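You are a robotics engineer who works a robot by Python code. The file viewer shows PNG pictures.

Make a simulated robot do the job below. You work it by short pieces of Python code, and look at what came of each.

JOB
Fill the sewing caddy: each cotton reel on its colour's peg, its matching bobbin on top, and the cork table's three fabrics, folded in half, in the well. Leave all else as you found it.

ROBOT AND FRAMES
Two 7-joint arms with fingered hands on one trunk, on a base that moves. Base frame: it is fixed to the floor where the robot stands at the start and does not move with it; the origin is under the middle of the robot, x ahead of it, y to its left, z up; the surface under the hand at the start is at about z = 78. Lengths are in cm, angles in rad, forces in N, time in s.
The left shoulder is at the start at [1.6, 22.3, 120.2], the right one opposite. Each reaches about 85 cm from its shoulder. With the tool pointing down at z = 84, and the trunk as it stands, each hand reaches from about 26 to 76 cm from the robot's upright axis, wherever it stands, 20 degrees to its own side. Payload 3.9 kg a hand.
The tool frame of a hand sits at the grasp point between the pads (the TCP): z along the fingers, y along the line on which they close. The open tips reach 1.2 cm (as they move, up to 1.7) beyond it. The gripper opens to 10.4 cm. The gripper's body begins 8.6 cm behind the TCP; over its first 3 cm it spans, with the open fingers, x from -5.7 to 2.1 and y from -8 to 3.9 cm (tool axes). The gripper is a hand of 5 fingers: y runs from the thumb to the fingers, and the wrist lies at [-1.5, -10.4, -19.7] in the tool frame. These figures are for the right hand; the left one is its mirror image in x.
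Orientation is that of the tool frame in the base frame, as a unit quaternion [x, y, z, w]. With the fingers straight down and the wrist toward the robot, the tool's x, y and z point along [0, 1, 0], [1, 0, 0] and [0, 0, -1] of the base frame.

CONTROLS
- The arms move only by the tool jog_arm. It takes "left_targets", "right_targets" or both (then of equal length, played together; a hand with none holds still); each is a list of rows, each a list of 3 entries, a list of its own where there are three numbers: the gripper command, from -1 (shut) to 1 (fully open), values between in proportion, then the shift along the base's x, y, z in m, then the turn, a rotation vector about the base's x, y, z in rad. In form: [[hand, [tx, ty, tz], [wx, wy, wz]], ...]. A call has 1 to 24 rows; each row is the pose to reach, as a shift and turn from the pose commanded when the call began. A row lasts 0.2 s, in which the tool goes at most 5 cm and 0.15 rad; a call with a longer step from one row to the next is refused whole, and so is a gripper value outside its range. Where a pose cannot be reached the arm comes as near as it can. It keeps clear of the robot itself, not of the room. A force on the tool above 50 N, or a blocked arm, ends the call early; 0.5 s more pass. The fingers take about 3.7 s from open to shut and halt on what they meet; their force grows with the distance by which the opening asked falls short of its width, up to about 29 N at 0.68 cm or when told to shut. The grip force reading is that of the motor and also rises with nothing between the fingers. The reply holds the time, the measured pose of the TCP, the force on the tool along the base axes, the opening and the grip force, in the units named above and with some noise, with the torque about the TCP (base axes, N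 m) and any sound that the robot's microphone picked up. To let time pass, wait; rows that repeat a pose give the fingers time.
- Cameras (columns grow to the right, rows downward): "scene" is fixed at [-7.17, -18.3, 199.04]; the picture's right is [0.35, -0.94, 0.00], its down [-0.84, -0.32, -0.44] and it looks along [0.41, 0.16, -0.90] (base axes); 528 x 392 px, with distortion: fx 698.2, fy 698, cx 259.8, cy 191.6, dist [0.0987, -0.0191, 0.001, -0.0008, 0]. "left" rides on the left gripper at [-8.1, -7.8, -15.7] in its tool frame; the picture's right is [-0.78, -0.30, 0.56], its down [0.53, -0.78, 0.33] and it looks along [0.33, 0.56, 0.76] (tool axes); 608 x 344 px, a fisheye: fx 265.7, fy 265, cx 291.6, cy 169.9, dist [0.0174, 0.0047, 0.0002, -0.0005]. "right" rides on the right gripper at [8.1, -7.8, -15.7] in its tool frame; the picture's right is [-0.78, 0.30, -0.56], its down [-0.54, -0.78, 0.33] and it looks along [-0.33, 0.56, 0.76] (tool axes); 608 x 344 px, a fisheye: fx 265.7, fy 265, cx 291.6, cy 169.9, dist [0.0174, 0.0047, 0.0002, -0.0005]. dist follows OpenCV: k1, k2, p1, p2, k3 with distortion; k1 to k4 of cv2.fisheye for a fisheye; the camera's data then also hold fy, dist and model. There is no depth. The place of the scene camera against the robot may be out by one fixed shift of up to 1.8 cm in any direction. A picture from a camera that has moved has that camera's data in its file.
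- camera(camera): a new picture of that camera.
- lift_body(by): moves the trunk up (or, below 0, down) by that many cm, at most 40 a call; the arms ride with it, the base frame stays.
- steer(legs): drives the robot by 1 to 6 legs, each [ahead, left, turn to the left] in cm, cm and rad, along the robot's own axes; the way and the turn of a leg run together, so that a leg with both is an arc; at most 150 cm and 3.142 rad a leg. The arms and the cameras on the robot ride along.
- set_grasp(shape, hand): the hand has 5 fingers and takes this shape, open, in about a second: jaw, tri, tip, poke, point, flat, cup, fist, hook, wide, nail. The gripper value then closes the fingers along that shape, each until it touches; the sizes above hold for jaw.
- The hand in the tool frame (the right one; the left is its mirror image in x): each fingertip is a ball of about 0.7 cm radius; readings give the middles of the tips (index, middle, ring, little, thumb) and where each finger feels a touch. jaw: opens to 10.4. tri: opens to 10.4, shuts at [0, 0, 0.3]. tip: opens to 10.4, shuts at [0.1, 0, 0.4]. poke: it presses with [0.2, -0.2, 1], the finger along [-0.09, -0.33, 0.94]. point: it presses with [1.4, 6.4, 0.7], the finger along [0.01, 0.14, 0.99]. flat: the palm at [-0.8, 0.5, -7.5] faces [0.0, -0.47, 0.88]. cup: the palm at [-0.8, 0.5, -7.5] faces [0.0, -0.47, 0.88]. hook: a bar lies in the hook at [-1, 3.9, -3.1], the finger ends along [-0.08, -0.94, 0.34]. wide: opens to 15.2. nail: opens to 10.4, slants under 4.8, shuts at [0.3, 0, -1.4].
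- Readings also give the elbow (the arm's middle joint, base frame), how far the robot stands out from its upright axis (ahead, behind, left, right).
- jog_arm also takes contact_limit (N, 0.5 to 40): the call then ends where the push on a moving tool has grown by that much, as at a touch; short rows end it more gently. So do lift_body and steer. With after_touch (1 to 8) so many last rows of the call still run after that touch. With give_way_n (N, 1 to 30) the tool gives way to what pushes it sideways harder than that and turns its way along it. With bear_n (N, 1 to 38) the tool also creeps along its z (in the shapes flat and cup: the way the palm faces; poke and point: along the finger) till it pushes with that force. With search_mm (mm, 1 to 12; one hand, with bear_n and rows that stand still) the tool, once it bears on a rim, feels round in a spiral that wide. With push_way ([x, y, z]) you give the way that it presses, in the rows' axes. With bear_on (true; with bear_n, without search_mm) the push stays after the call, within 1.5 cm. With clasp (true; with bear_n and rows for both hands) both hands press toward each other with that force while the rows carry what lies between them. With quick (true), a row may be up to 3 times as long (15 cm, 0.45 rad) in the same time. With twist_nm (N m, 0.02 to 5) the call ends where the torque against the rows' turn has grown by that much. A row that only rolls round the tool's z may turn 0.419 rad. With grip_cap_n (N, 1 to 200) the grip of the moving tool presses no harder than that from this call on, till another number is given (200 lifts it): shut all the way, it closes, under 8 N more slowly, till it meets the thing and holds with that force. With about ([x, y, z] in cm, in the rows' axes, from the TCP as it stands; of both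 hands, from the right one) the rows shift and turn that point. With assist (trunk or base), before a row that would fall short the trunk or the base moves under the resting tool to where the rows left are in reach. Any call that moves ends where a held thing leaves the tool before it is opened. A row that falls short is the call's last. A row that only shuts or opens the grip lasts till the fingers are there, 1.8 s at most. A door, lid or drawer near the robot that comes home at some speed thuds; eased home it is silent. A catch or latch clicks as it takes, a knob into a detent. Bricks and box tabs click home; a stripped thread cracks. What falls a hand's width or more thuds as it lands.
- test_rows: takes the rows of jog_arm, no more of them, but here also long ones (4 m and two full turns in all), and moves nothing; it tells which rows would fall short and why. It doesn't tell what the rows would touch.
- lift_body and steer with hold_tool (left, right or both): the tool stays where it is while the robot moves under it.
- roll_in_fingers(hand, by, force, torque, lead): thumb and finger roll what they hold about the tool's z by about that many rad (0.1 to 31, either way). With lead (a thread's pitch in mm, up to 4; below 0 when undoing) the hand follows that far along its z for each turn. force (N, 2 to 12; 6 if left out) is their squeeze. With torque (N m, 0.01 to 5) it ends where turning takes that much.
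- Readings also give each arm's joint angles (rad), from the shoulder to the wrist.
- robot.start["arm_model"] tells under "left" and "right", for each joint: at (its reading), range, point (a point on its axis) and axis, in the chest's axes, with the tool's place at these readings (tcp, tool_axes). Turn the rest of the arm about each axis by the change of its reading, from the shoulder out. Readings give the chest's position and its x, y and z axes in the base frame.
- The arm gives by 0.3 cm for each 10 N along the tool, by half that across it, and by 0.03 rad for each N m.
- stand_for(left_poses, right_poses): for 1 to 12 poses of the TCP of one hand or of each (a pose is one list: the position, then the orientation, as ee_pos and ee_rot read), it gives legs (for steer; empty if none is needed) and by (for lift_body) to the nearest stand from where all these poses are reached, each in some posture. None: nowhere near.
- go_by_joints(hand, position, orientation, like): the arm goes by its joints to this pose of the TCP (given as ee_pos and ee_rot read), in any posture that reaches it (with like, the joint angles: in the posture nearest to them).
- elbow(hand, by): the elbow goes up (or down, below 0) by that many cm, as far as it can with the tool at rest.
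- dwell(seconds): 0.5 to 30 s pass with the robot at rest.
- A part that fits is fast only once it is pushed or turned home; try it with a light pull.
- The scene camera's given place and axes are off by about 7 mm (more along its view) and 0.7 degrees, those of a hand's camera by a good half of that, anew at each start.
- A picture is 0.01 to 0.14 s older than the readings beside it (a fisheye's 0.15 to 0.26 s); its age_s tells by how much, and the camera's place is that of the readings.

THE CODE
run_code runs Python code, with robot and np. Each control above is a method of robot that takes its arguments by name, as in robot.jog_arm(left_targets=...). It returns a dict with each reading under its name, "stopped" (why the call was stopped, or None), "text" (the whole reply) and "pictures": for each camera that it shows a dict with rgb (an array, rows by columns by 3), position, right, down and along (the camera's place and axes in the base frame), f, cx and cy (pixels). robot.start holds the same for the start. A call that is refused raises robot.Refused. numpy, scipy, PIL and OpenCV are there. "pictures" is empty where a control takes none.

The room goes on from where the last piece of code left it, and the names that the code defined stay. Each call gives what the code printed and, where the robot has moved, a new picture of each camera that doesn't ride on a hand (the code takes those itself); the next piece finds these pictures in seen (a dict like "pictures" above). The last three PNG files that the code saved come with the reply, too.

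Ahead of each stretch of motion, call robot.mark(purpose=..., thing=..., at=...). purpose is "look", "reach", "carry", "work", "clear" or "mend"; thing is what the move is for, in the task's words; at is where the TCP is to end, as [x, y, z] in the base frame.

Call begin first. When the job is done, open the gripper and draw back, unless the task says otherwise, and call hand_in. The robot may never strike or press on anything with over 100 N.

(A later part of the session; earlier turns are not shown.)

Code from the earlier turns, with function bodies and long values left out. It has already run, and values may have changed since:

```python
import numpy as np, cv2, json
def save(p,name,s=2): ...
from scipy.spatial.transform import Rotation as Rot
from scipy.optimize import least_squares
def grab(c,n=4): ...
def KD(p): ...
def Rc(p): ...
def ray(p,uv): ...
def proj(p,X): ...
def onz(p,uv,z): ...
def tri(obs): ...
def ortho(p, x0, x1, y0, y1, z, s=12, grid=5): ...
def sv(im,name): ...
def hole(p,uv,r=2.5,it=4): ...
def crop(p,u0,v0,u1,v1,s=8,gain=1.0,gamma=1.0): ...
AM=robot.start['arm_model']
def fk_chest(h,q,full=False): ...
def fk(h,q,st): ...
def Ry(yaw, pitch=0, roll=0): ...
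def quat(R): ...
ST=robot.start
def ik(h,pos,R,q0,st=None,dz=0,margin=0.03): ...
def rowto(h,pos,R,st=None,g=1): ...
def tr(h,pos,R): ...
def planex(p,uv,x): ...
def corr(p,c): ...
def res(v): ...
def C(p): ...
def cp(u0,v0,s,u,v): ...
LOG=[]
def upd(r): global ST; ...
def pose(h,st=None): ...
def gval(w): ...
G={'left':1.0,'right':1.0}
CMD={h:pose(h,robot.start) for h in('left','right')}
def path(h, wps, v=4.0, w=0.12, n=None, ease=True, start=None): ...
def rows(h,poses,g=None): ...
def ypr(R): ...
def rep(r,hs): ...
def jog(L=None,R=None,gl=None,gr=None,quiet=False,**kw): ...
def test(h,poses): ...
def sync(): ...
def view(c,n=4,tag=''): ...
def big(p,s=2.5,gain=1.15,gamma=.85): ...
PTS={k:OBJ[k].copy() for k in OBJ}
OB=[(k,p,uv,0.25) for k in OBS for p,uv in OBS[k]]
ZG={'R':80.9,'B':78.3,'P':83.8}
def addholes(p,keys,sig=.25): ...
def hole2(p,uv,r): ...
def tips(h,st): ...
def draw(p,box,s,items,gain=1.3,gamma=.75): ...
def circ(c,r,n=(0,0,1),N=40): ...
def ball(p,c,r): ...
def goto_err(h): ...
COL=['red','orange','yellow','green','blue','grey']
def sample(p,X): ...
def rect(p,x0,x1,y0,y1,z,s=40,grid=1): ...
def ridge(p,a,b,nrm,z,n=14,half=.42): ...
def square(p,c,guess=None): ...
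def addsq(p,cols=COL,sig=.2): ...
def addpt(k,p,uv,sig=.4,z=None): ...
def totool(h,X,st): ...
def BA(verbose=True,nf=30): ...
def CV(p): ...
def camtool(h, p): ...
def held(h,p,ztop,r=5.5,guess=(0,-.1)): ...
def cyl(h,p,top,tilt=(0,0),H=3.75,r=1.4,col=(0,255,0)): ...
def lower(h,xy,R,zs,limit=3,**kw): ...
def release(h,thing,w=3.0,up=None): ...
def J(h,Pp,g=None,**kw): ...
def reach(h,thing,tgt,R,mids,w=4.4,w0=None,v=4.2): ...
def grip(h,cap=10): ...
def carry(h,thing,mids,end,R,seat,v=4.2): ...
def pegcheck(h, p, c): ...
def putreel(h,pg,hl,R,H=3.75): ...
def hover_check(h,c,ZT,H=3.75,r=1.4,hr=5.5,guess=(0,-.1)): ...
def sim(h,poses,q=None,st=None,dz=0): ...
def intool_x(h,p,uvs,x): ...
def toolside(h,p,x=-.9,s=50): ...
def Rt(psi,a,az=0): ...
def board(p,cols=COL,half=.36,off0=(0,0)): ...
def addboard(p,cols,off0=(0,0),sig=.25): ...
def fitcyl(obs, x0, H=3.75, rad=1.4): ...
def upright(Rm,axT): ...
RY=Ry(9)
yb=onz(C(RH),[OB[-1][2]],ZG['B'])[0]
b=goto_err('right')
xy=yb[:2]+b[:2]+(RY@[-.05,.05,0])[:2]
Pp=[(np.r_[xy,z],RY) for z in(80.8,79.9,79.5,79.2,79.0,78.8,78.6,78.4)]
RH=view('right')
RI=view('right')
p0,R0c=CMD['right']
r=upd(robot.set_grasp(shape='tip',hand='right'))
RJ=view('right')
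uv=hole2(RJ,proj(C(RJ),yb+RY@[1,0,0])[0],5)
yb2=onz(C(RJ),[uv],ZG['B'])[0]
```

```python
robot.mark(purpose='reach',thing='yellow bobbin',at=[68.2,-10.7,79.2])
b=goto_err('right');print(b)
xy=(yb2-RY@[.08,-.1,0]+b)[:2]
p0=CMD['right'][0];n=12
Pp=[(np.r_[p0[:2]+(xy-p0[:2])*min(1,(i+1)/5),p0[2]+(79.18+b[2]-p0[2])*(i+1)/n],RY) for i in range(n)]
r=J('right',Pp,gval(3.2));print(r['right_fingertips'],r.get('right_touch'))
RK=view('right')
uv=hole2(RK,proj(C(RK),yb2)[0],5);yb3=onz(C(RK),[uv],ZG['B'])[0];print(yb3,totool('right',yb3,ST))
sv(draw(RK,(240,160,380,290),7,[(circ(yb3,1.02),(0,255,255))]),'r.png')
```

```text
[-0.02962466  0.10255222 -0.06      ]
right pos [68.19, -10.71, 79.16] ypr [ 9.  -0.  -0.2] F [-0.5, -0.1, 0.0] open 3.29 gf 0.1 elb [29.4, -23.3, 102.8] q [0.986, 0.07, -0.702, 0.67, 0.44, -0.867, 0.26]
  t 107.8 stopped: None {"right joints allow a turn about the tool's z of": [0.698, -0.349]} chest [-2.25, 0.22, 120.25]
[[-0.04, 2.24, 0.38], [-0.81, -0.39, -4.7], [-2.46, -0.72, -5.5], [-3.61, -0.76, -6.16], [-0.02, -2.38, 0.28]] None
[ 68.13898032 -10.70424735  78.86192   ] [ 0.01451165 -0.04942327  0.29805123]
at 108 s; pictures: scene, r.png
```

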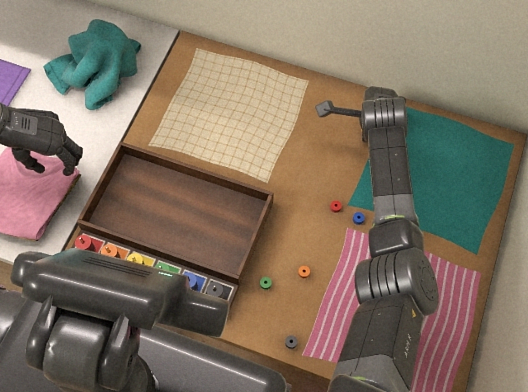

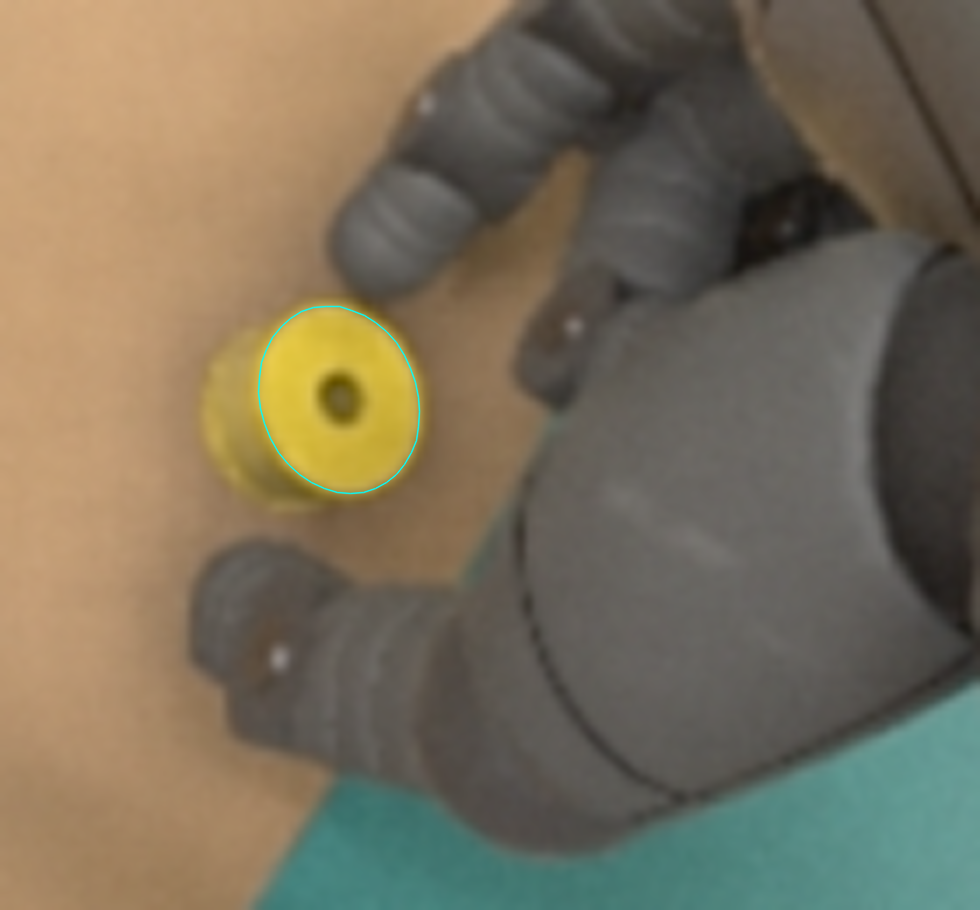

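```python
r=J('right',[CMD['right']],-1,grip_cap_n=8);print(r['right_fingertips'])
RL=view('right')
print(held('right',RL,.3,5))
sv(draw(RL,(240,160,380,290),7,[(circ(yb3,1.05),(0,255,255)),(circ(yb3-[0,0,1.2],1.05),(0,255,255))]),'r.png')
```

```text
right pos [68.2, -10.69, 79.19] ypr [ 9.  -0.  -0.2] F [-0.2, -0.5, 0.6] open 1.49 gf 8.3 elb [29.4, -23.3, 102.8] q [0.986, 0.07, -0.702, 0.67, 0.44, -0.867, 0.258]
  t 109.4 stopped: None {'left_mean force': [0.14, 0.02, -0.05], 'right_mean force': [-0.12, -0.32, 0.26], 'right_touch': [[0.04, 0.83, 0.39], None, None, None, [-0.01, -1.07, 0.29]], "right joints allow a turn about the tool's z of": [0.698, -0.349]} chest [-2.25, 0.22, 120.25]
[[0.14, 1.35, 0.38], [-0.8, -0.27, -5.18], [-2.55, -0.66, -6.0], [-3.59, -0.8, -6.6], [-0.01, -1.65, 0.34]]
(array([ 0.05148267, -0.30543449,  0.3       ]), array([286.89898615, 219.41683511]))
at 109 s; pictures: scene, r.png
```

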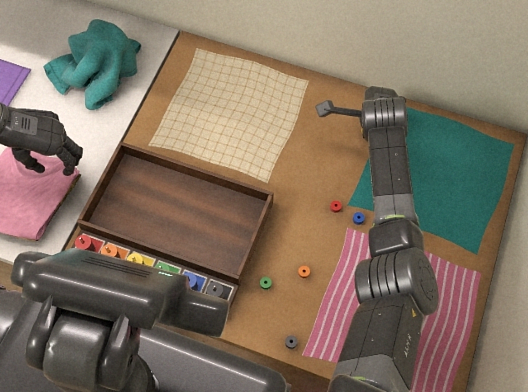

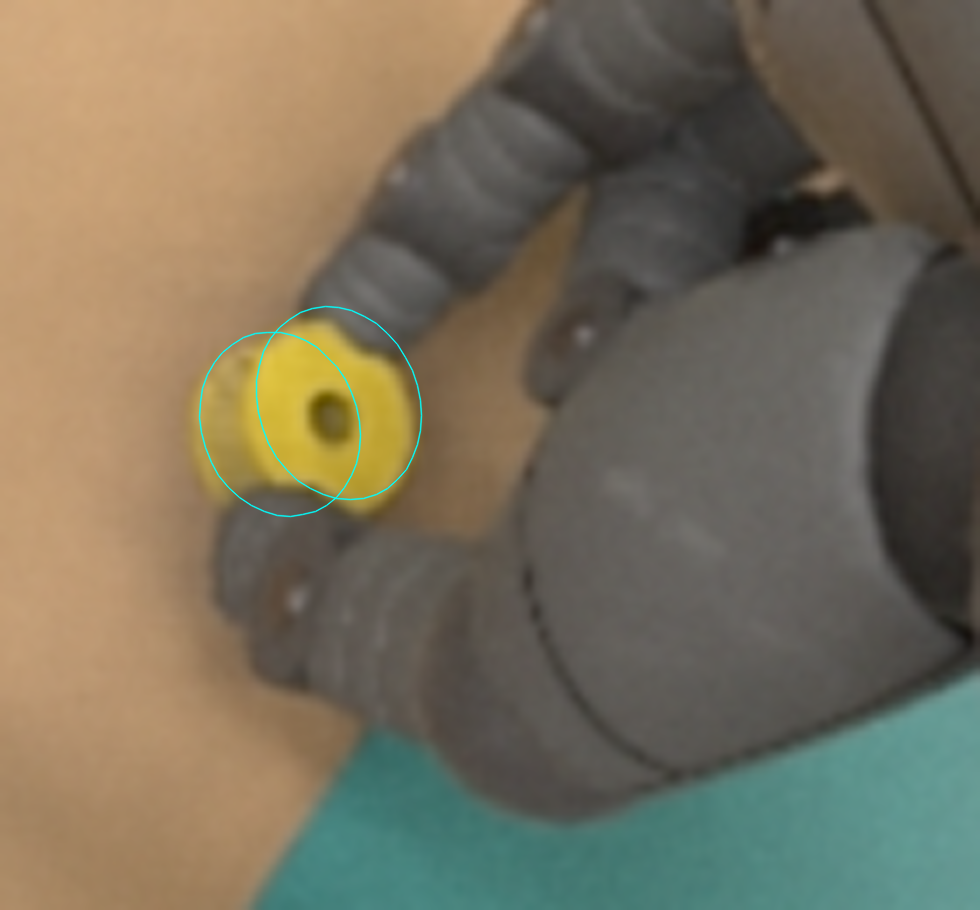

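```python
ZTb=ST['right_ee_pos'][2]-ZG['B']
p0,R0c=CMD['right'];R_=Ry(52)
end=np.r_[(PTS['Pyellow']-R_@[.05,-.25,0])[:2]+[-.05,.1],87.3]
robot.mark(purpose='carry',thing='yellow bobbin',at=[25.5,19.3,84.6])
Pp=[(p0+[0,0,.8],R0c)]+path('right',[(p0+[-1.5,.7,4],R0c),((55,0,87.5),Ry(18)),((38,14,88),Ry(40)),(end,R_)],v=4.2,start=(p0+[0,0,.8],R0c))
s=sim('right',Pp);t=test('right',Pp);print(t,[a[0].round(0).tolist() for a in s])
if min(a[0][1] for a in s)>-31.5 and 'every' in t:
    r=J('right',Pp)
    RM=view('right');LM=view('left')
    hl,uv=held('right',RM,ZTb,5,(.05,-.3));off,n=board(RM,COL[:4]);print(hl,off,n)
    pos,Rm=pose('right');c=pos+Rm@hl;print(c,PTS['Pyellow'])
    it=[(circ(c,1.05),(0,255,255)),(circ(c-[0,0,1.2],1.05),(0,255,255)),(np.array([PTS['Pyellow'],PTS['Pyellow']-[0,0,1.6]]),(255,0,255))]
    sv(draw(RM,(225,165,335,275),9,it),'r.png');sv(draw(LM,(345,10,435,95),11,it),'l.png')
```

```text
every row is in reach [[30.0, -23.0, 103.0], [29.0, -24.0, 102.0], [28.0, -26.0, 101.0], [27.0, -26.0, 100.0], [26.0, -26.0, 99.0], [26.0, -25.0, 98.0], [25.0, -25.0, 97.0], [24.0, -24.0, 97.0], [24.0, -23.0, 96.0], [23.0, -22.0, 96.0], [23.0, -21.0, 95.0], [22.0, -20.0, 95.0], [21.0, -19.0, 94.0], [20.0, -18.0, 94.0], [19.0, -17.0, 93.0], [19.0, -16.0, 93.0]]
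right pos [25.59, 19.32, 87.41] ypr [51.9  0.  -0.1] F [0.2, -0.6, 0.1] open 1.49 gf 8.4 elb [26.4, -18.6, 99.0] q [0.878, -0.051, -1.494, 1.92, 0.403, -1.473, 0.871]
  t 113.7 stopped: None {'right_touch': [[0.09, 0.82, 0.41], None, None, None, [0.09, -1.1, 0.27]], "right joints allow a turn about the tool's z of": [0.873, -2.269]} chest [-2.39, 0.32, 120.29]
[ 0.16579088 -0.33545579  0.32808   ] [0.06191338 0.00653696] (47, 61)
[25.25326166 19.1579035  87.08138823] [25.42092657 19.12764519 84.81308167]
at 114 s; pictures: scene, r.png, l.png
```

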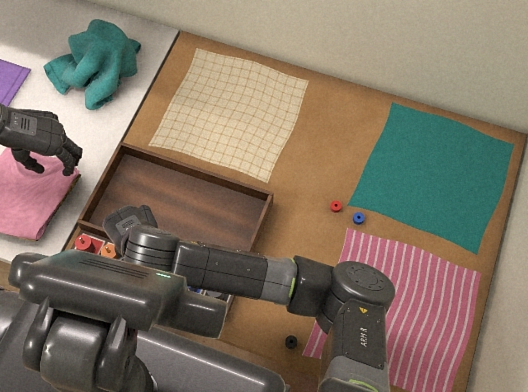

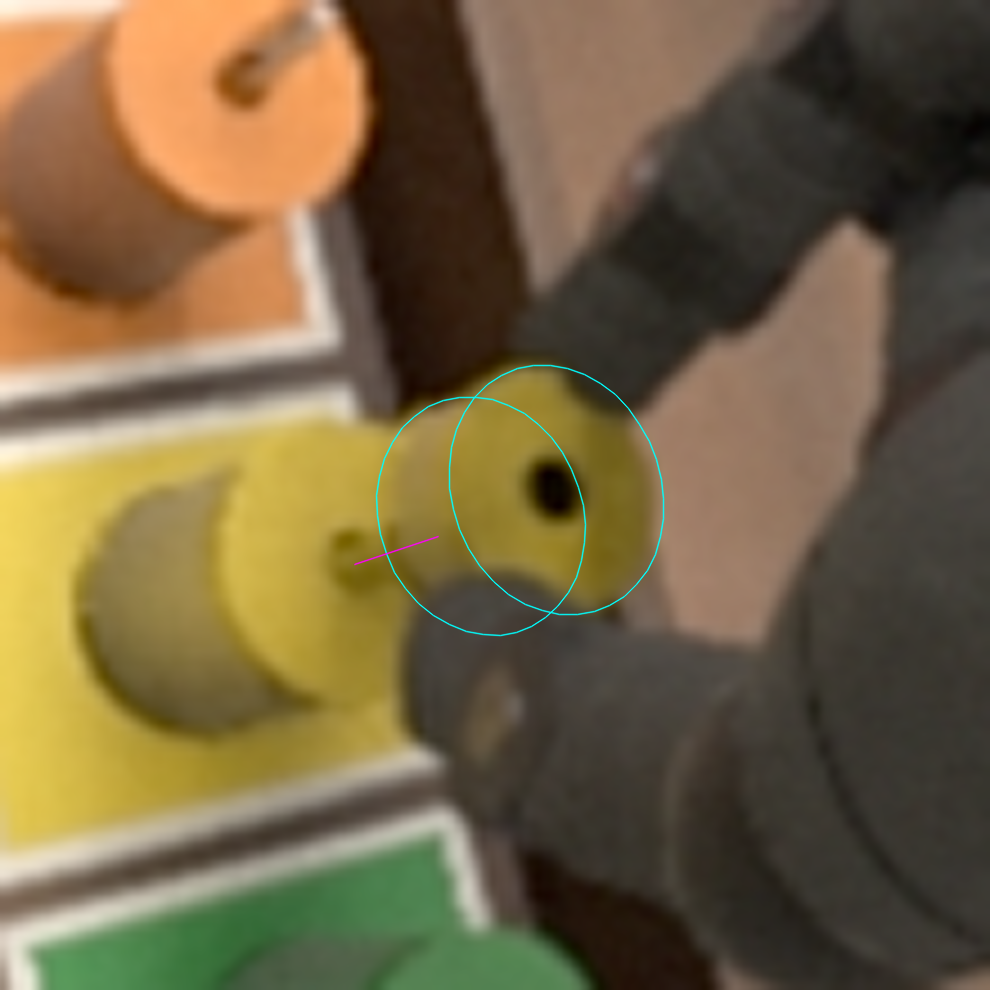

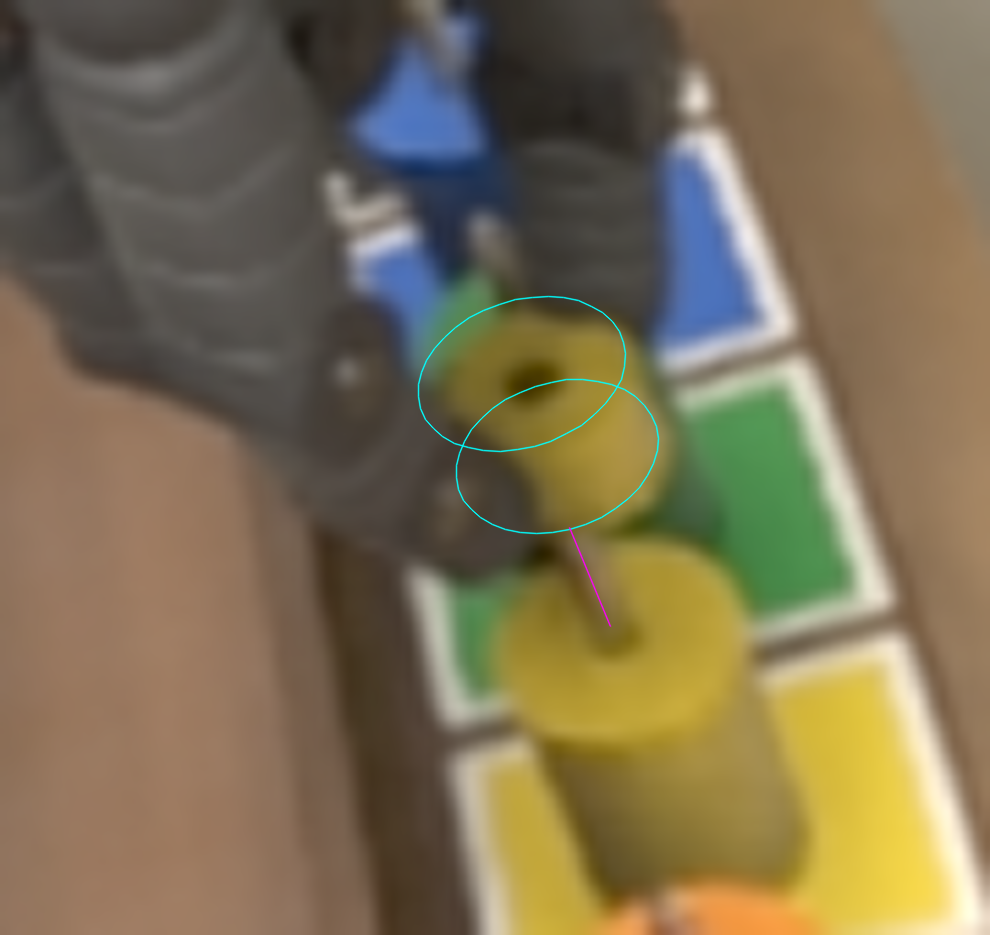

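```python
xy=pose('right')[0][:2]+[.24,-.03]
r=lower('right',xy,Ry(52),[87.0,86.6,86.3,85.9,85.5,85.1,84.75],limit=2)
RM=view('right');LM=view('left')
sv(draw(RM,(225,165,335,275),7,[]),'r.png');sv(draw(LM,(345,10,435,95),9,[]),'l.png')
```

```text
right pos [25.85, 19.24, 85.61] ypr [51.9  0.  -0.1] F [-1.0, -0.6, -0.1] open 1.46 gf 8.3 elb [27.1, -19.2, 99.7] q [0.915, -0.033, -1.56, 1.892, 0.41, -1.403, 0.923]
  t 115.5 stopped: stopped in row 6 (right hand): the force on the tool changed by as much as was asked; the commanded pose now lies on the row's line, as far along as the tool got {'right_touch': [[0.08, 0.83, 0.39], None, None, None, [0.12, -1.18, 0.33]], "right joints allow a turn about the tool's z of": [0.698, -2.269], 'stopped in row 6 (right hand)': "the force on the tool changed by as much as was asked; the commanded pose now lies on the row's line, as far along as the tool got"} chest [-2.39, 0.31, 120.22]
at 116 s; pictures: scene, r.png, l.png
```

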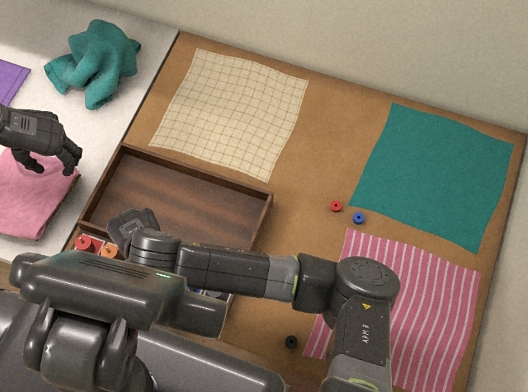

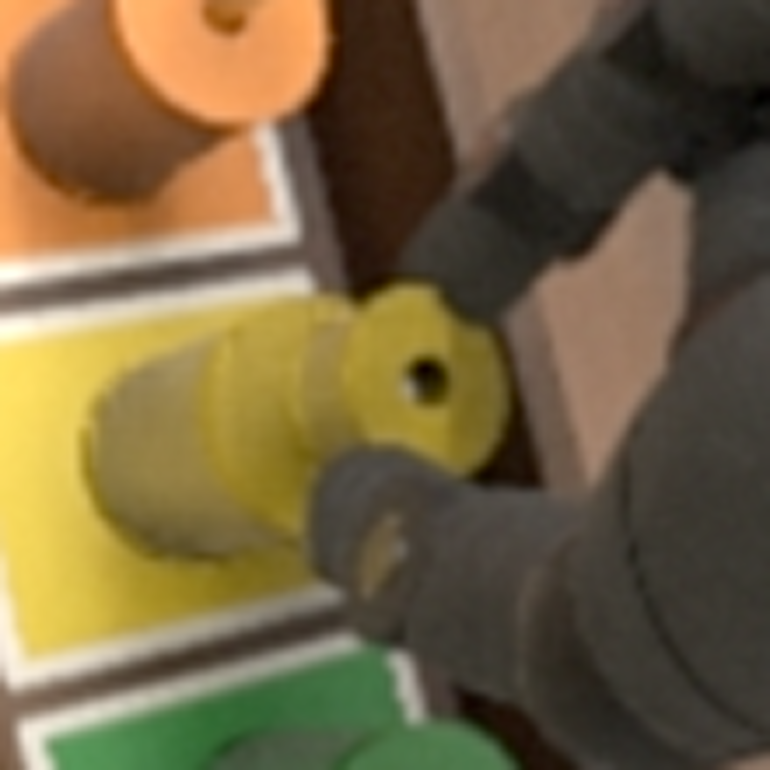

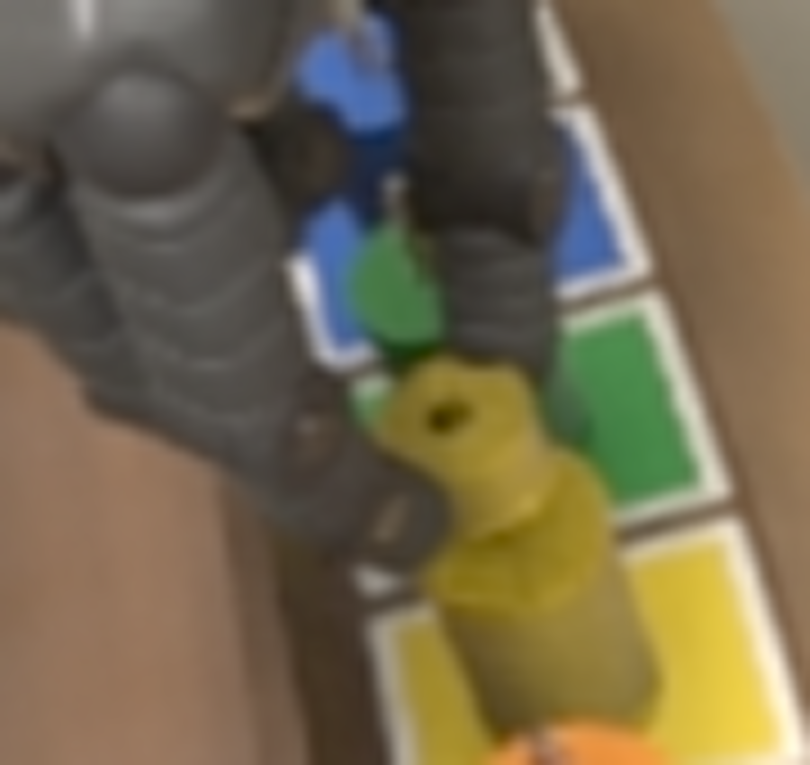

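```python
def resync(h,line_xy,R): CMD[h]=(np.r_[line_xy,pose(h)[0][2]-.05],R)
p=pose('right')[0]
Pp=[(np.r_[p[0]-.08,p[1]-.02,z],CMD['right'][1]) for z in(85.3,85.0,84.75)]
r=J('right',Pp,contact_limit=3)
RM=view('right');LM=view('left')
sv(draw(RM,(225,165,335,275),7,[]),'r.png');sv(draw(LM,(345,10,435,95),9,[]),'l.png')
```

```text
right pos [25.76, 19.25, 84.8] ypr [51.9  0.  -0.1] F [-0.3, -0.5, 0.6] open 1.46 gf 8.1 elb [26.8, -19.3, 99.4] q [0.902, -0.03, -1.571, 1.881, 0.394, -1.388, 0.925]
  t 116.5 stopped: None {'right_touch': [[0.1, 0.74, 0.34], None, None, None, [0.08, -1.21, 0.3]], "right joints allow a turn about the tool's z of": [0.698, -2.269]} chest [-2.37, 0.31, 120.22]
at 117 s; pictures: scene, r.png, l.png
```

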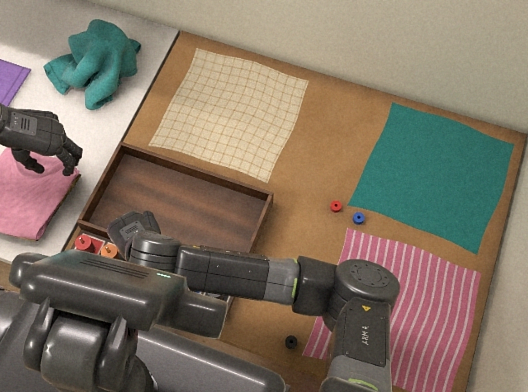

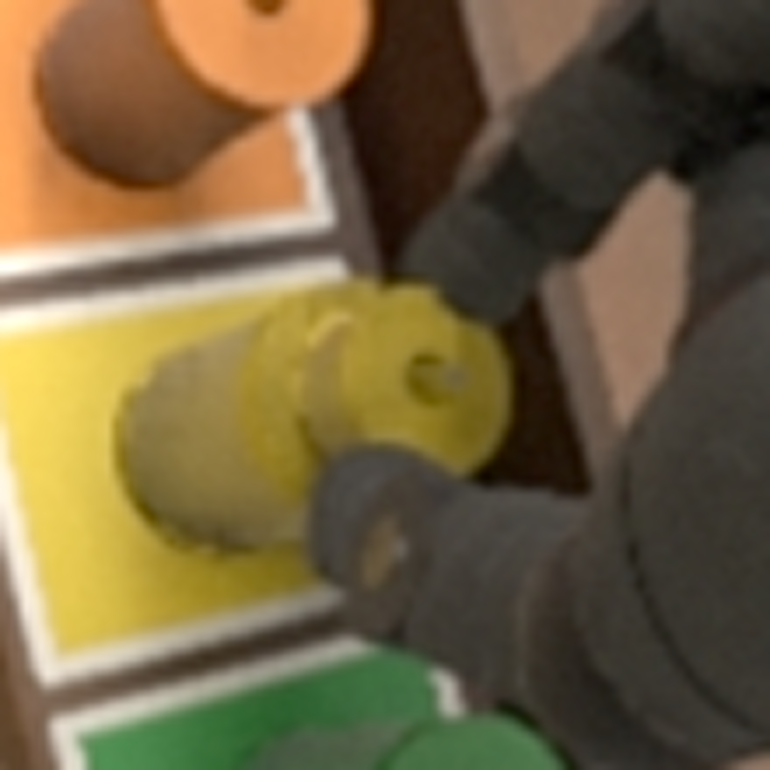

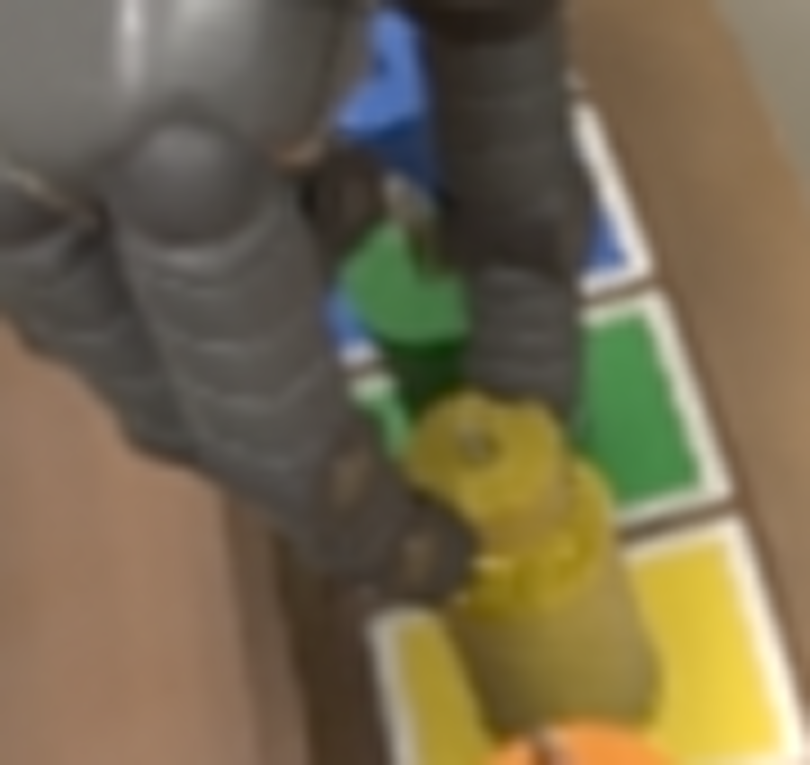

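```python
r=release('right','yellow bobbin',2.8)
p0,R0c=CMD['right']
def show(h,Pp,step=1,**k):
    s=sim(h,Pp,**k); print(test(h,Pp)[:150],'err',round(max(a[1] for a in s),2),'min y',round(min(a[0][1] for a in s),1),'min z',round(min(a[0][2] for a in s),1),[a[0].round(0).tolist() for a in s[::step]],s[-1][2].round(2)); return s
for end,Re in [((60,-24,99),Ry(0,10)),((60,-24,99),Ry(-15,10)),((64,-24,97),Ry(-10,15))]:
    Pp=[(p0+[0,0,1.5],R0c)]+path('right',[(p0+[1.5,-.5,4],R0c),((42,5,92),Ry(22,5)),((55,-12,96),Ry(0,9)),(end,Re)],v=4.2,start=(p0+[0,0,1.5],R0c))
    s=show('right',Pp,2)
```

```text
right pos [25.77, 19.25, 84.8] ypr [51.9  0.1 -0.1] F [-0.2, -0.5, 0.6] open 2.67 gf 0.1 elb [26.8, -19.3, 99.4] q [0.902, -0.03, -1.571, 1.881, 0.393, -1.388, 0.925]
  t 118.1 stopped: None {'left_mean force': [-0.08, 0.03, -0.01], 'right_mean force': [-0.24, -0.51, 0.56], "right joints allow a turn about the tool's z of": [0.698, -2.269]} chest [-2.37, 0.31, 120.22]
every row is in reach err 0.0 min y -44.0 min z 100.0 [[27.0, -19.0, 100.0], [29.0, -21.0, 102.0], [29.0, -25.0, 102.0], [28.0, -29.0, 103.0], [28.0, -32.0, 104.0], [27.0, -35.0, 105.0], [26.0, -39.0, 107.0], [25.0, -42.0, 108.0], [23.0, -44.0, 110.0]] [ 1.09  0.79 -0.96  1.68  0.68 -1.22  0.77]
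every row is in reach err 0.0 min y -42.1 min z 100.0 [[27.0, -19.0, 100.0], [29.0, -21.0, 102.0], [29.0, -25.0, 102.0], [28.0, -29.0, 103.0], [28.0, -33.0, 104.0], [27.0, -36.0, 105.0], [26.0, -39.0, 107.0], [26.0, -41.0, 108.0], [25.0, -42.0, 109.0]] [ 1.11  0.71 -1.    1.68  0.52 -1.42  1.04]
every row is in reach err 0.0 min y -41.3 min z 100.0 [[27.0, -19.0, 100.0], [29.0, -21.0, 102.0], [29.0, -25.0, 102.0], [28.0, -29.0, 103.0], [28.0, -33.0, 104.0], [27.0, -36.0, 106.0], [26.0, -39.0, 107.0], [26.0, -41.0, 108.0], [25.0, -41.0, 108.0]] [ 1.09  0.68 -1.02  1.55  0.45 -1.2   0.98]
at 118 s; pictures: scene
```

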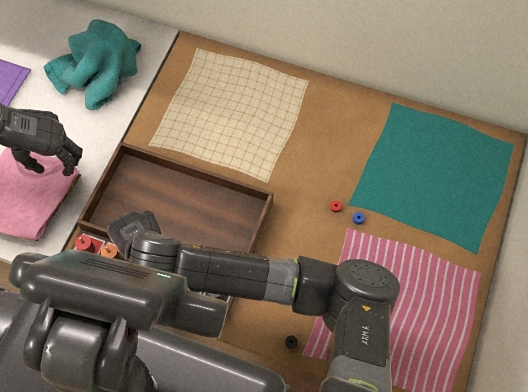

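```python
def ik_el(h,pos,R,q0,ey,st=None,dz=0):
    st=st or ST
    Cc=np.array(st['chest axes']).T; c=np.array(st['chest position'])+[0,0,dz]
    p=Cc.T@(np.array(pos,float)-c); Rr=Cc.T@R; rg=np.array(AM[h]['range']);lo=rg[:,0]+.03;hi=rg[:,1]-.03
    q0=np.clip(q0,lo+1e-3,hi-1e-3)
    def f(q):
        a,b,pts,_=fk_chest(h,q,True); return np.r_[a-p,30*Rot.from_matrix(b@Rr.T).as_rotvec(),.2*((Cc@pts[3]+c)[1]-ey),0.005*(q-q0)]
    r=least_squares(f,q0,bounds=(lo,hi),max_nfev=80); return r.x,np.linalg.norm(r.fun[:6])
P1=[(p0+[0,0,1.5],R0c)]+path('right',[(p0+[1.5,-.5,4],R0c),((34,14,92),Ry(40,3))],v=4,start=(p0+[0,0,1.5],R0c))
s=show('right',P1);qa=s[-1][2]
PK=(np.array([59,-24,98.]),Ry(-3,10))
qb,e=ik_el('right',*PK,np.array([.6,.1,-.2,1.6,0.1,-1.2,.2]),-26.5);print(qb.round(2),e)
for u in np.linspace(0,1,9):
    a=fk('right',qa+(qb-qa)*u,ST);print(a[0].round(1),ypr(a[1]),'elbow',a[2][3].round(1),'wrist',a[2][5].round(1))
```

```text
every row is in reach err 0.0 min y -23.4 min z 100.0 [[27.0, -19.0, 100.0], [28.0, -19.0, 101.0], [29.0, -20.0, 102.0], [29.0, -21.0, 102.0], [29.0, -23.0, 103.0], [29.0, -23.0, 103.0]] [ 1.01  0.1  -1.37  1.98  0.48 -1.5   0.96]
[ 0.66  0.14 -0.04  1.73  0.09 -1.55  0.1 ] 5.186839822327231e-07
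[34. 14. 92.] [40.  3. -0.] elbow [ 29.2 -23.4 102.6] wrist [ 26.2   5.5 111.2]
[38.8 13.3 95.5] [36.2  7.6  0.8] elbow [ 28.5 -23.7 101.7] wrist [ 29.4   4.2 113.6]
[43.7 11.  98.4] [31.6 11.2  1.3] elbow [ 27.9 -24.  100.8] wrist [ 32.7   2.  115.7]
[ 48.2   7.4 100.6] [26.3 13.8  1.7] elbow [ 27.2 -24.3  99.9] wrist [ 35.9  -1.  117.2]
[ 52.3   2.6 101.9] [20.6 15.2  1.9] elbow [ 26.4 -24.7  99. ] wrist [ 38.8  -4.7 118.2]
[ 55.6  -3.2 102.3] [14.7 15.5  1.9] elbow [ 25.6 -25.1  98.1] wrist [ 41.3  -9.1 118.5]
[ 57.9  -9.7 101.7] [ 8.6 14.7  1.6] elbow [ 24.7 -25.6  97.2] wrist [ 43.3 -14.  118.1]
[ 59.1 -16.8 100.3] [ 2.7 12.8  0.9] elbow [ 23.7 -26.   96.4] wrist [ 44.6 -19.3 117.2]
[ 59. -24.  98.] [-3. 10.  0.] elbow [ 22.6 -26.5  95.5] wrist [ 45.2 -24.8 115.6]
at 118 s; pictures: scene
```

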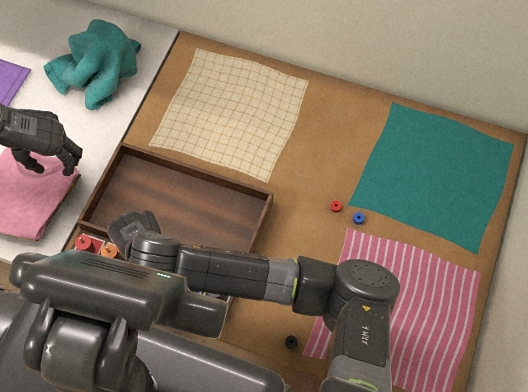

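```python
robot.mark(purpose='clear',thing='yellow bobbin',at=[59,-24,98])
r=J('right',P1)
r=upd(robot.go_by_joints(hand='right',position=PK[0].tolist(),orientation=quat(PK[1]),like=qb.tolist()));rep(r,['right']);print(r['stands out'])
CMD['right']=PK
robot.mark(purpose='reach',thing='red bobbin',at=[49.8,-10.1,79.2])
r=upd(robot.set_grasp(shape='tip',hand='left'));G['left']=1;print(r['left_fingertips'],goto_err('left'),goto_err('right'))
RN=view('right');sv(big(RN,2),'r.png')
```

```text
right pos [33.99, 14.03, 92.05] ypr [39.9  2.9 -0. ] F [-0.7, -0.2, 0.1] open 2.67 gf 0.1 elb [29.3, -23.6, 102.5] q [1.012, 0.098, -1.372, 1.979, 0.482, -1.506, 0.958]
  t 119.8 stopped: None {"right joints allow a turn about the tool's z of": [0.698, -3.142]} chest [-2.35, 0.29, 120.23]
right pos [53.92, -6.39, 95.81] ypr [12.   7.5  2.2] F [-0.2, -0.4, 0.1] open 2.67 gf 0.1 elb [25.4, -33.0, 100.2] q [0.848, 0.374, -0.78, 1.817, 0.431, -1.463, 0.677]
  t 122.3 stopped: stopped (right hand): the arm was blocked (forearm on something outside); the commanded pose is now the measured one {'the right forearm leant on something, up to 47 N': '', 'stops so far': 1, 'stopped (right hand)': 'the arm was blocked (forearm on something outside); the commanded pose is now the measured one'} chest [-2.3, 0.18, 120.18]
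[58.0, 36.0, 61.0, 40.0]
[[-0.01, 5.72, 0.18], [0.88, -0.36, -4.45], [2.47, -0.73, -5.44], [3.6, -0.84, -6.22], [-0.03, -5.93, 0.13]] [ 0.04  0.03 -0.05] [  5.09 -17.63   2.18]
at 126 s; pictures: scene, r.png
```

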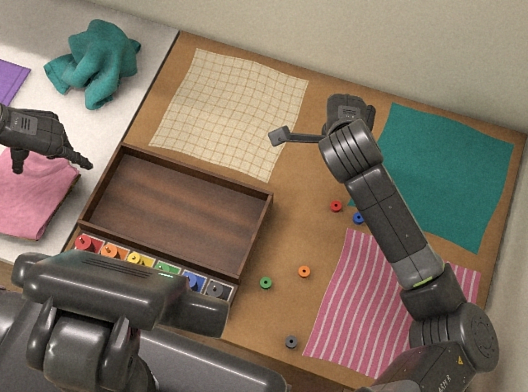

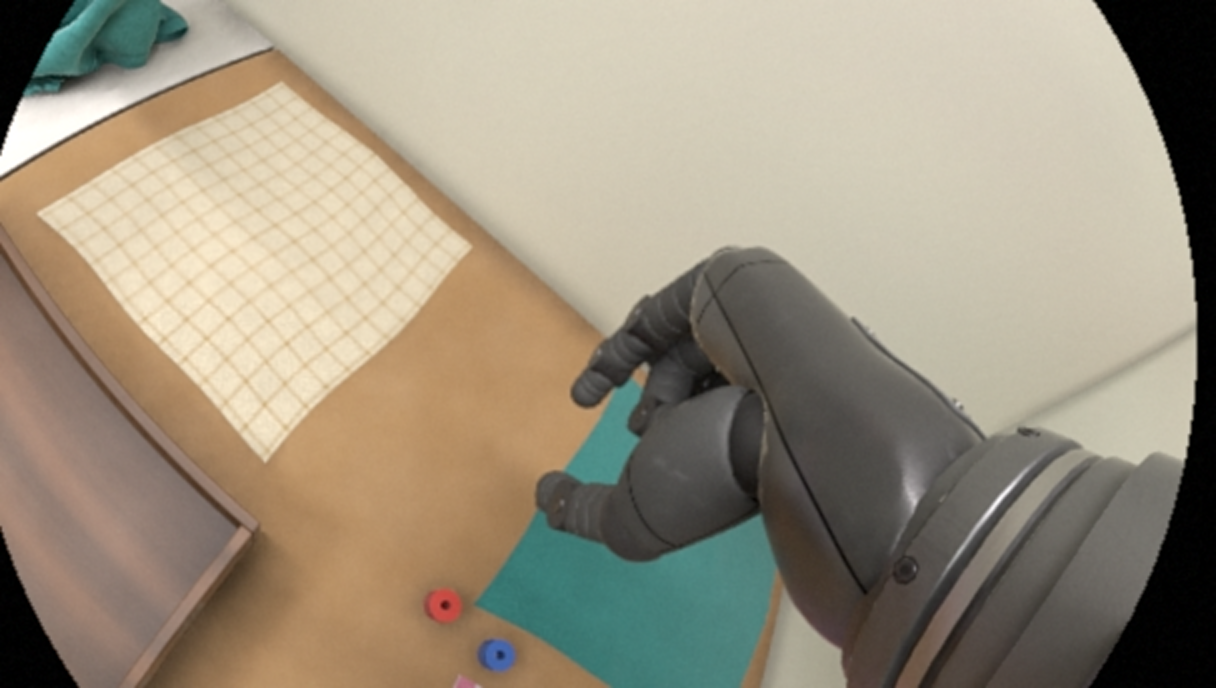

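```python
CMD['right']=pose('right')
def circle(h,st=None):
    st=st or ST; pts=fk(h,st[h+'_joint angles'],st)[2]; S,E,W=pts[1],pts[3],pts[5]; u=(W-S)/np.linalg.norm(W-S); c=S+u*((E-S)@u); r=np.linalg.norm(E-c)
    d=np.array([0,0,-1.]);d=d-u*(d@u);d/=np.linalg.norm(d);o=np.cross(u,d)*(1 if h=='left' else -1)
    return c,r,d,o,np.degrees(np.arctan2((E-c)@o,(E-c)@d))
c,rr,d,o,sw=circle('right');print(sw,[(a,(c+rr*(np.cos(np.radians(a))*d+np.sin(np.radians(a))*o)).round(1).tolist()) for a in(0,10,20,30,45)])
robot.mark(purpose='mend',thing='right elbow off the wall',at=pose('right')[0].round(1).tolist())
r=upd(robot.elbow(hand='right',by=-6.0));rep(r,['right']);print(r['stands out'],circle('right')[-1],r['robot x, y, heading'])
```

```text
44.56482327055946 [(0, [20.1, -17.1, 93.5]), (10, [21.2, -21.0, 93.9]), (20, [22.4, -24.8, 94.9]), (30, [23.6, -28.4, 96.7]), (45, [25.4, -32.9, 100.4])]
right pos [53.9, -6.42, 95.8] ypr [12.   7.5  2.2] F [-0.3, -0.4, 0.1] open 2.67 gf 0.1 elb [22.0, -23.7, 94.4] q [0.634, 0.066, -0.407, 1.817, 0.166, -1.581, 0.293]
  t 127.5 stopped: None {'stops so far': 1} chest [-2.32, 0.21, 120.21]
[58.0, 36.0, 61.0, 30.0] 16.35987720917984 [0.03, -0.11, 0.002]
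at 128 s; pictures: scene
```

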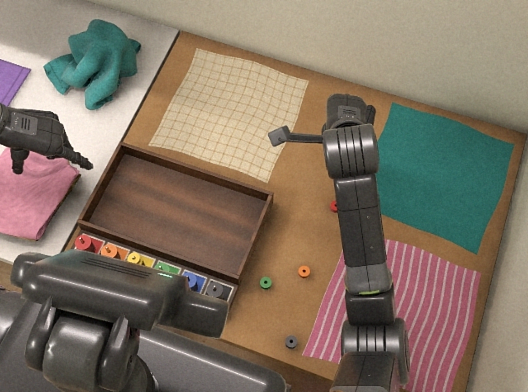

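```python
for end,Re in [((60,-22,97),Ry(-8,10)),((62,-22,97),Ry(-15,12)),((62,-24,97),Ry(-25,15))]:
    PRp=path('right',[(end,Re)],v=3.5);s=show('right',PRp,2)
rb=PTS['Bred'];R_=Ry(-50)
p0,R0c=CMD['left']
PLp=path('left',[((44,8,89.5),Ry(-56)),(rb+[-.5,1,6],R_),(rb+[0,0,2.8],R_)],v=4.2);s=show('left',PLp+[(rb+[0,0,.3],R_)],2)
```

```text
every row is in reach err 0.0 min y -28.8 min z 94.6 [[22.0, -24.0, 95.0], [22.0, -26.0, 95.0], [23.0, -28.0, 96.0]] [ 0.69  0.22 -0.23  1.68  0.08 -1.52  0.36]
every row is in reach err 0.0 min y -27.4 min z 94.6 [[22.0, -24.0, 95.0], [23.0, -25.0, 95.0], [23.0, -27.0, 96.0], [24.0, -27.0, 97.0]] [ 0.73  0.18 -0.26  1.61 -0.05 -1.49  0.46]
every row is in reach err 0.0 min y -26.9 min z 94.5 [[22.0, -24.0, 95.0], [22.0, -25.0, 95.0], [23.0, -26.0, 96.0], [24.0, -27.0, 96.0]] [ 0.71  0.16 -0.27  1.61 -0.21 -1.5   0.6 ]
every row is in reach err 0.0 min y 25.1 min z 103.8 [[4.0, 55.0, 118.0], [8.0, 53.0, 111.0], [14.0, 50.0, 107.0], [20.0, 45.0, 105.0], [25.0, 40.0, 105.0], [29.0, 33.0, 106.0], [31.0, 26.0, 106.0], [30.0, 25.0, 104.0]] [ 1.06  0.14 -1.46  1.26  0.85 -0.82  0.35]
at 132 s; pictures: scene
```

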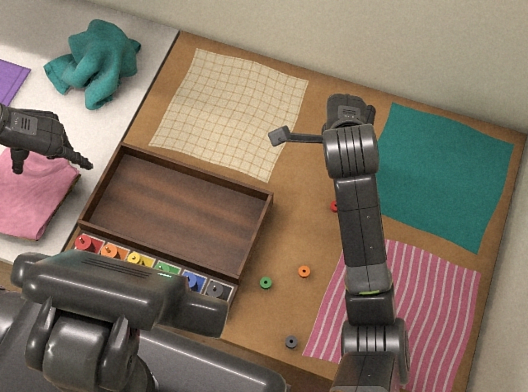

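```python
PRp=path('right',[((62,-24.5,98),Ry(-12,12))],v=3.5);s=show('right',PRp,2)
robot.mark(purpose='reach',thing='red bobbin',at=[49.8,-10.1,79.2])
if min(a[0][1] for a in s)>-30.5:
    r=jog(L=PLp,R=PRp,gl=np.maximum(gval(3.4),1-.13*np.arange(1,len(PLp)+1)),gr=G['right'])
    V=view('left');uv=hole2(V,proj(C(V),rb)[0],5);X=onz(C(V),[uv],ZG['B'])[0];print(X,rb,r['left_fingertips'],goto_err('left'))
    sv(draw(V,(230,130,400,290),5,[(circ(X,1.05),(0,255,255))]),'a.png')
```

```text
every row is in reach err 0.0 min y -29.2 min z 94.7 [[22.0, -24.0, 95.0], [23.0, -26.0, 95.0], [23.0, -28.0, 96.0], [24.0, -29.0, 97.0]] [ 0.73  0.23 -0.22  1.62  0.04 -1.48  0.38]
left pos [49.8, -10.2, 81.78] ypr [-50.2   0.1   0.1] F [0.2, 0.3, 0.2] open 3.32 gf 0.1 elb [26.3, 23.2, 98.4] q [0.841, 0.08, -1.049, 1.344, 0.654, -1.08, 0.122]
right pos [61.97, -24.64, 98.0] ypr [-12.   11.9   0.3] F [-0.5, -0.4, 0.1] open 2.67 gf 0.0 elb [24.1, -31.9, 98.2] q [0.757, 0.316, -0.312, 1.634, 0.117, -1.482, 0.475]
  t 138.8 stopped: None {"left joints allow a turn about the tool's z of": [1.222, -1.222], "right joints allow a turn about the tool's z of": [2.094, -2.269], 'stops so far': 1} chest [-2.15, -0.12, 120.14]
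[ 49.83040167 -10.08985201  78.86192   ] [ 49.83098056 -10.09435826  78.86256779] [[-0.04, 2.4, 0.29], [0.82, -0.43, -4.69], [2.5, -0.71, -5.6], [3.66, -0.85, -6.17], [0.02, -2.49, 0.24]] [ 0.03098056  0.10564174 -0.11743221]
at 139 s; pictures: scene, a.png
```

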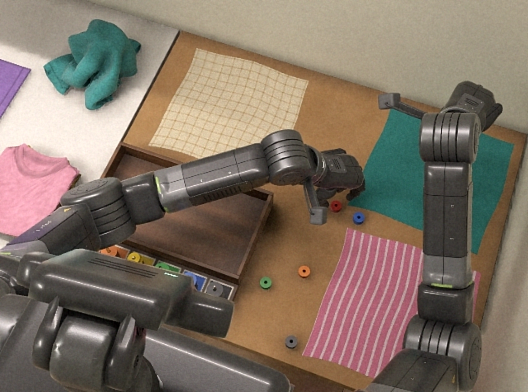

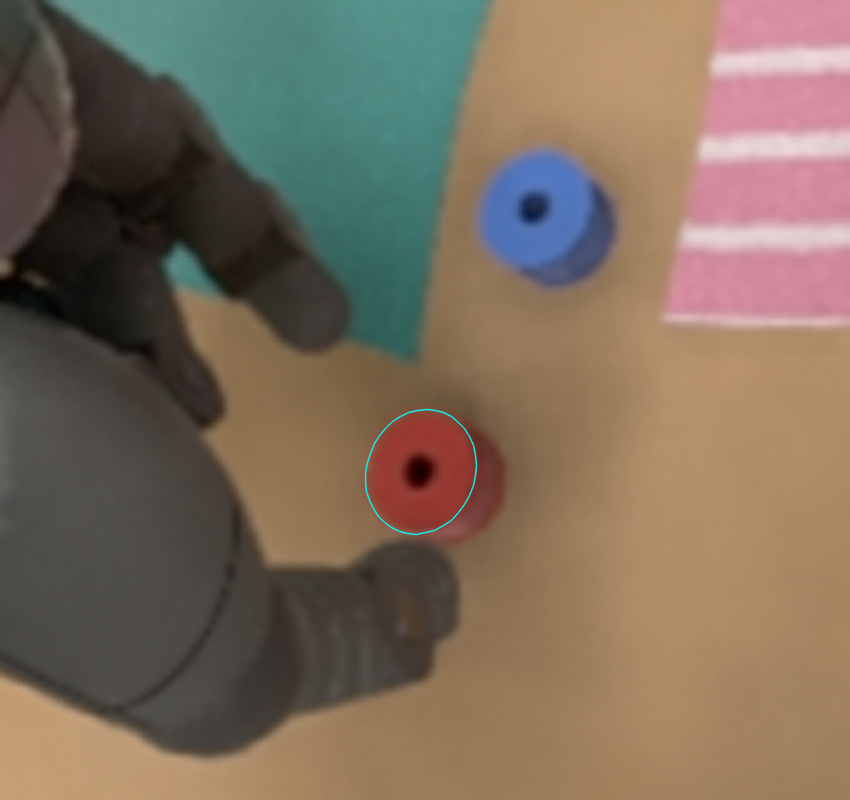

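```python
ZB=79.2
def pinch_bobbin(h,key,cap=8):
    V=view(h);ZT=ST[h+'_ee_pos'][2]-ZG['B'];hl0,_=held(h,V,ZT,5,(0,0));print('before',hl0.round(2),'touch',LOG[-1].get(h+'_touch') if False else '')
    if abs(hl0[0])>.22 or abs(hl0[1])>.4: print('off centre'); sv(draw(V,(240,160,380,290),6,[]),'a.png'); return None
    r=J(h,[CMD[h]],-1,grip_cap_n=cap,quiet=True);print(r[h+'_opening'],r[h+'_gripper_force'],r.get(h+'_touch'),r[h+'_force'])
    V2=view(h);hl,_=held(h,V2,ZT,5,(0,-.1));print('after',hl.round(2))
    sv(np.hstack([draw(V,(240,160,360,280),6,[]),draw(V2,(240,160,360,280),6,cyl(h,V2,hl,H=1.2,r=1.05))]),'a.png'); return ZT
R_=Ry(-25);b=goto_err('left')
tg=np.r_[rb[:2]+b[:2],ZB-.1]
Pp=path('left',[(tg+[0,0,1.2],R_),(tg,R_)],v=1.0,w=.13)
r=J('left',Pp);print(r.get('left_touch'))
ZT=pinch_bobbin('left','Bred')
```

```text
left pos [49.81, -10.13, 79.31] ypr [-25.    0.4  -0.1] F [0.7, 0.5, 1.5] open 3.35 gf 0.1 elb [24.0, 20.9, 96.2] q [0.742, 0.01, -1.047, 1.347, 0.251, -1.176, 0.632]
  t 140.5 stopped: None {'left_touch': [[-0.3, 2.63, 1.27], None, None, None, None], "left joints allow a turn about the tool's z of": [1.571, -0.698], 'stops so far': 1} chest [-2.2, -0.12, 120.24]
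[[-0.3, 2.63, 1.27], None, None, None, None]
before [0.04 0.04 0.45] touch 
1.77 7.7 [[-0.12, 1.24, 0.54], None, None, None, [-0.12, -0.97, 0.27]] [1.5, 0.1, 2.3]
after [0.01 0.08 0.45]
at 142 s; pictures: scene, a.png
```

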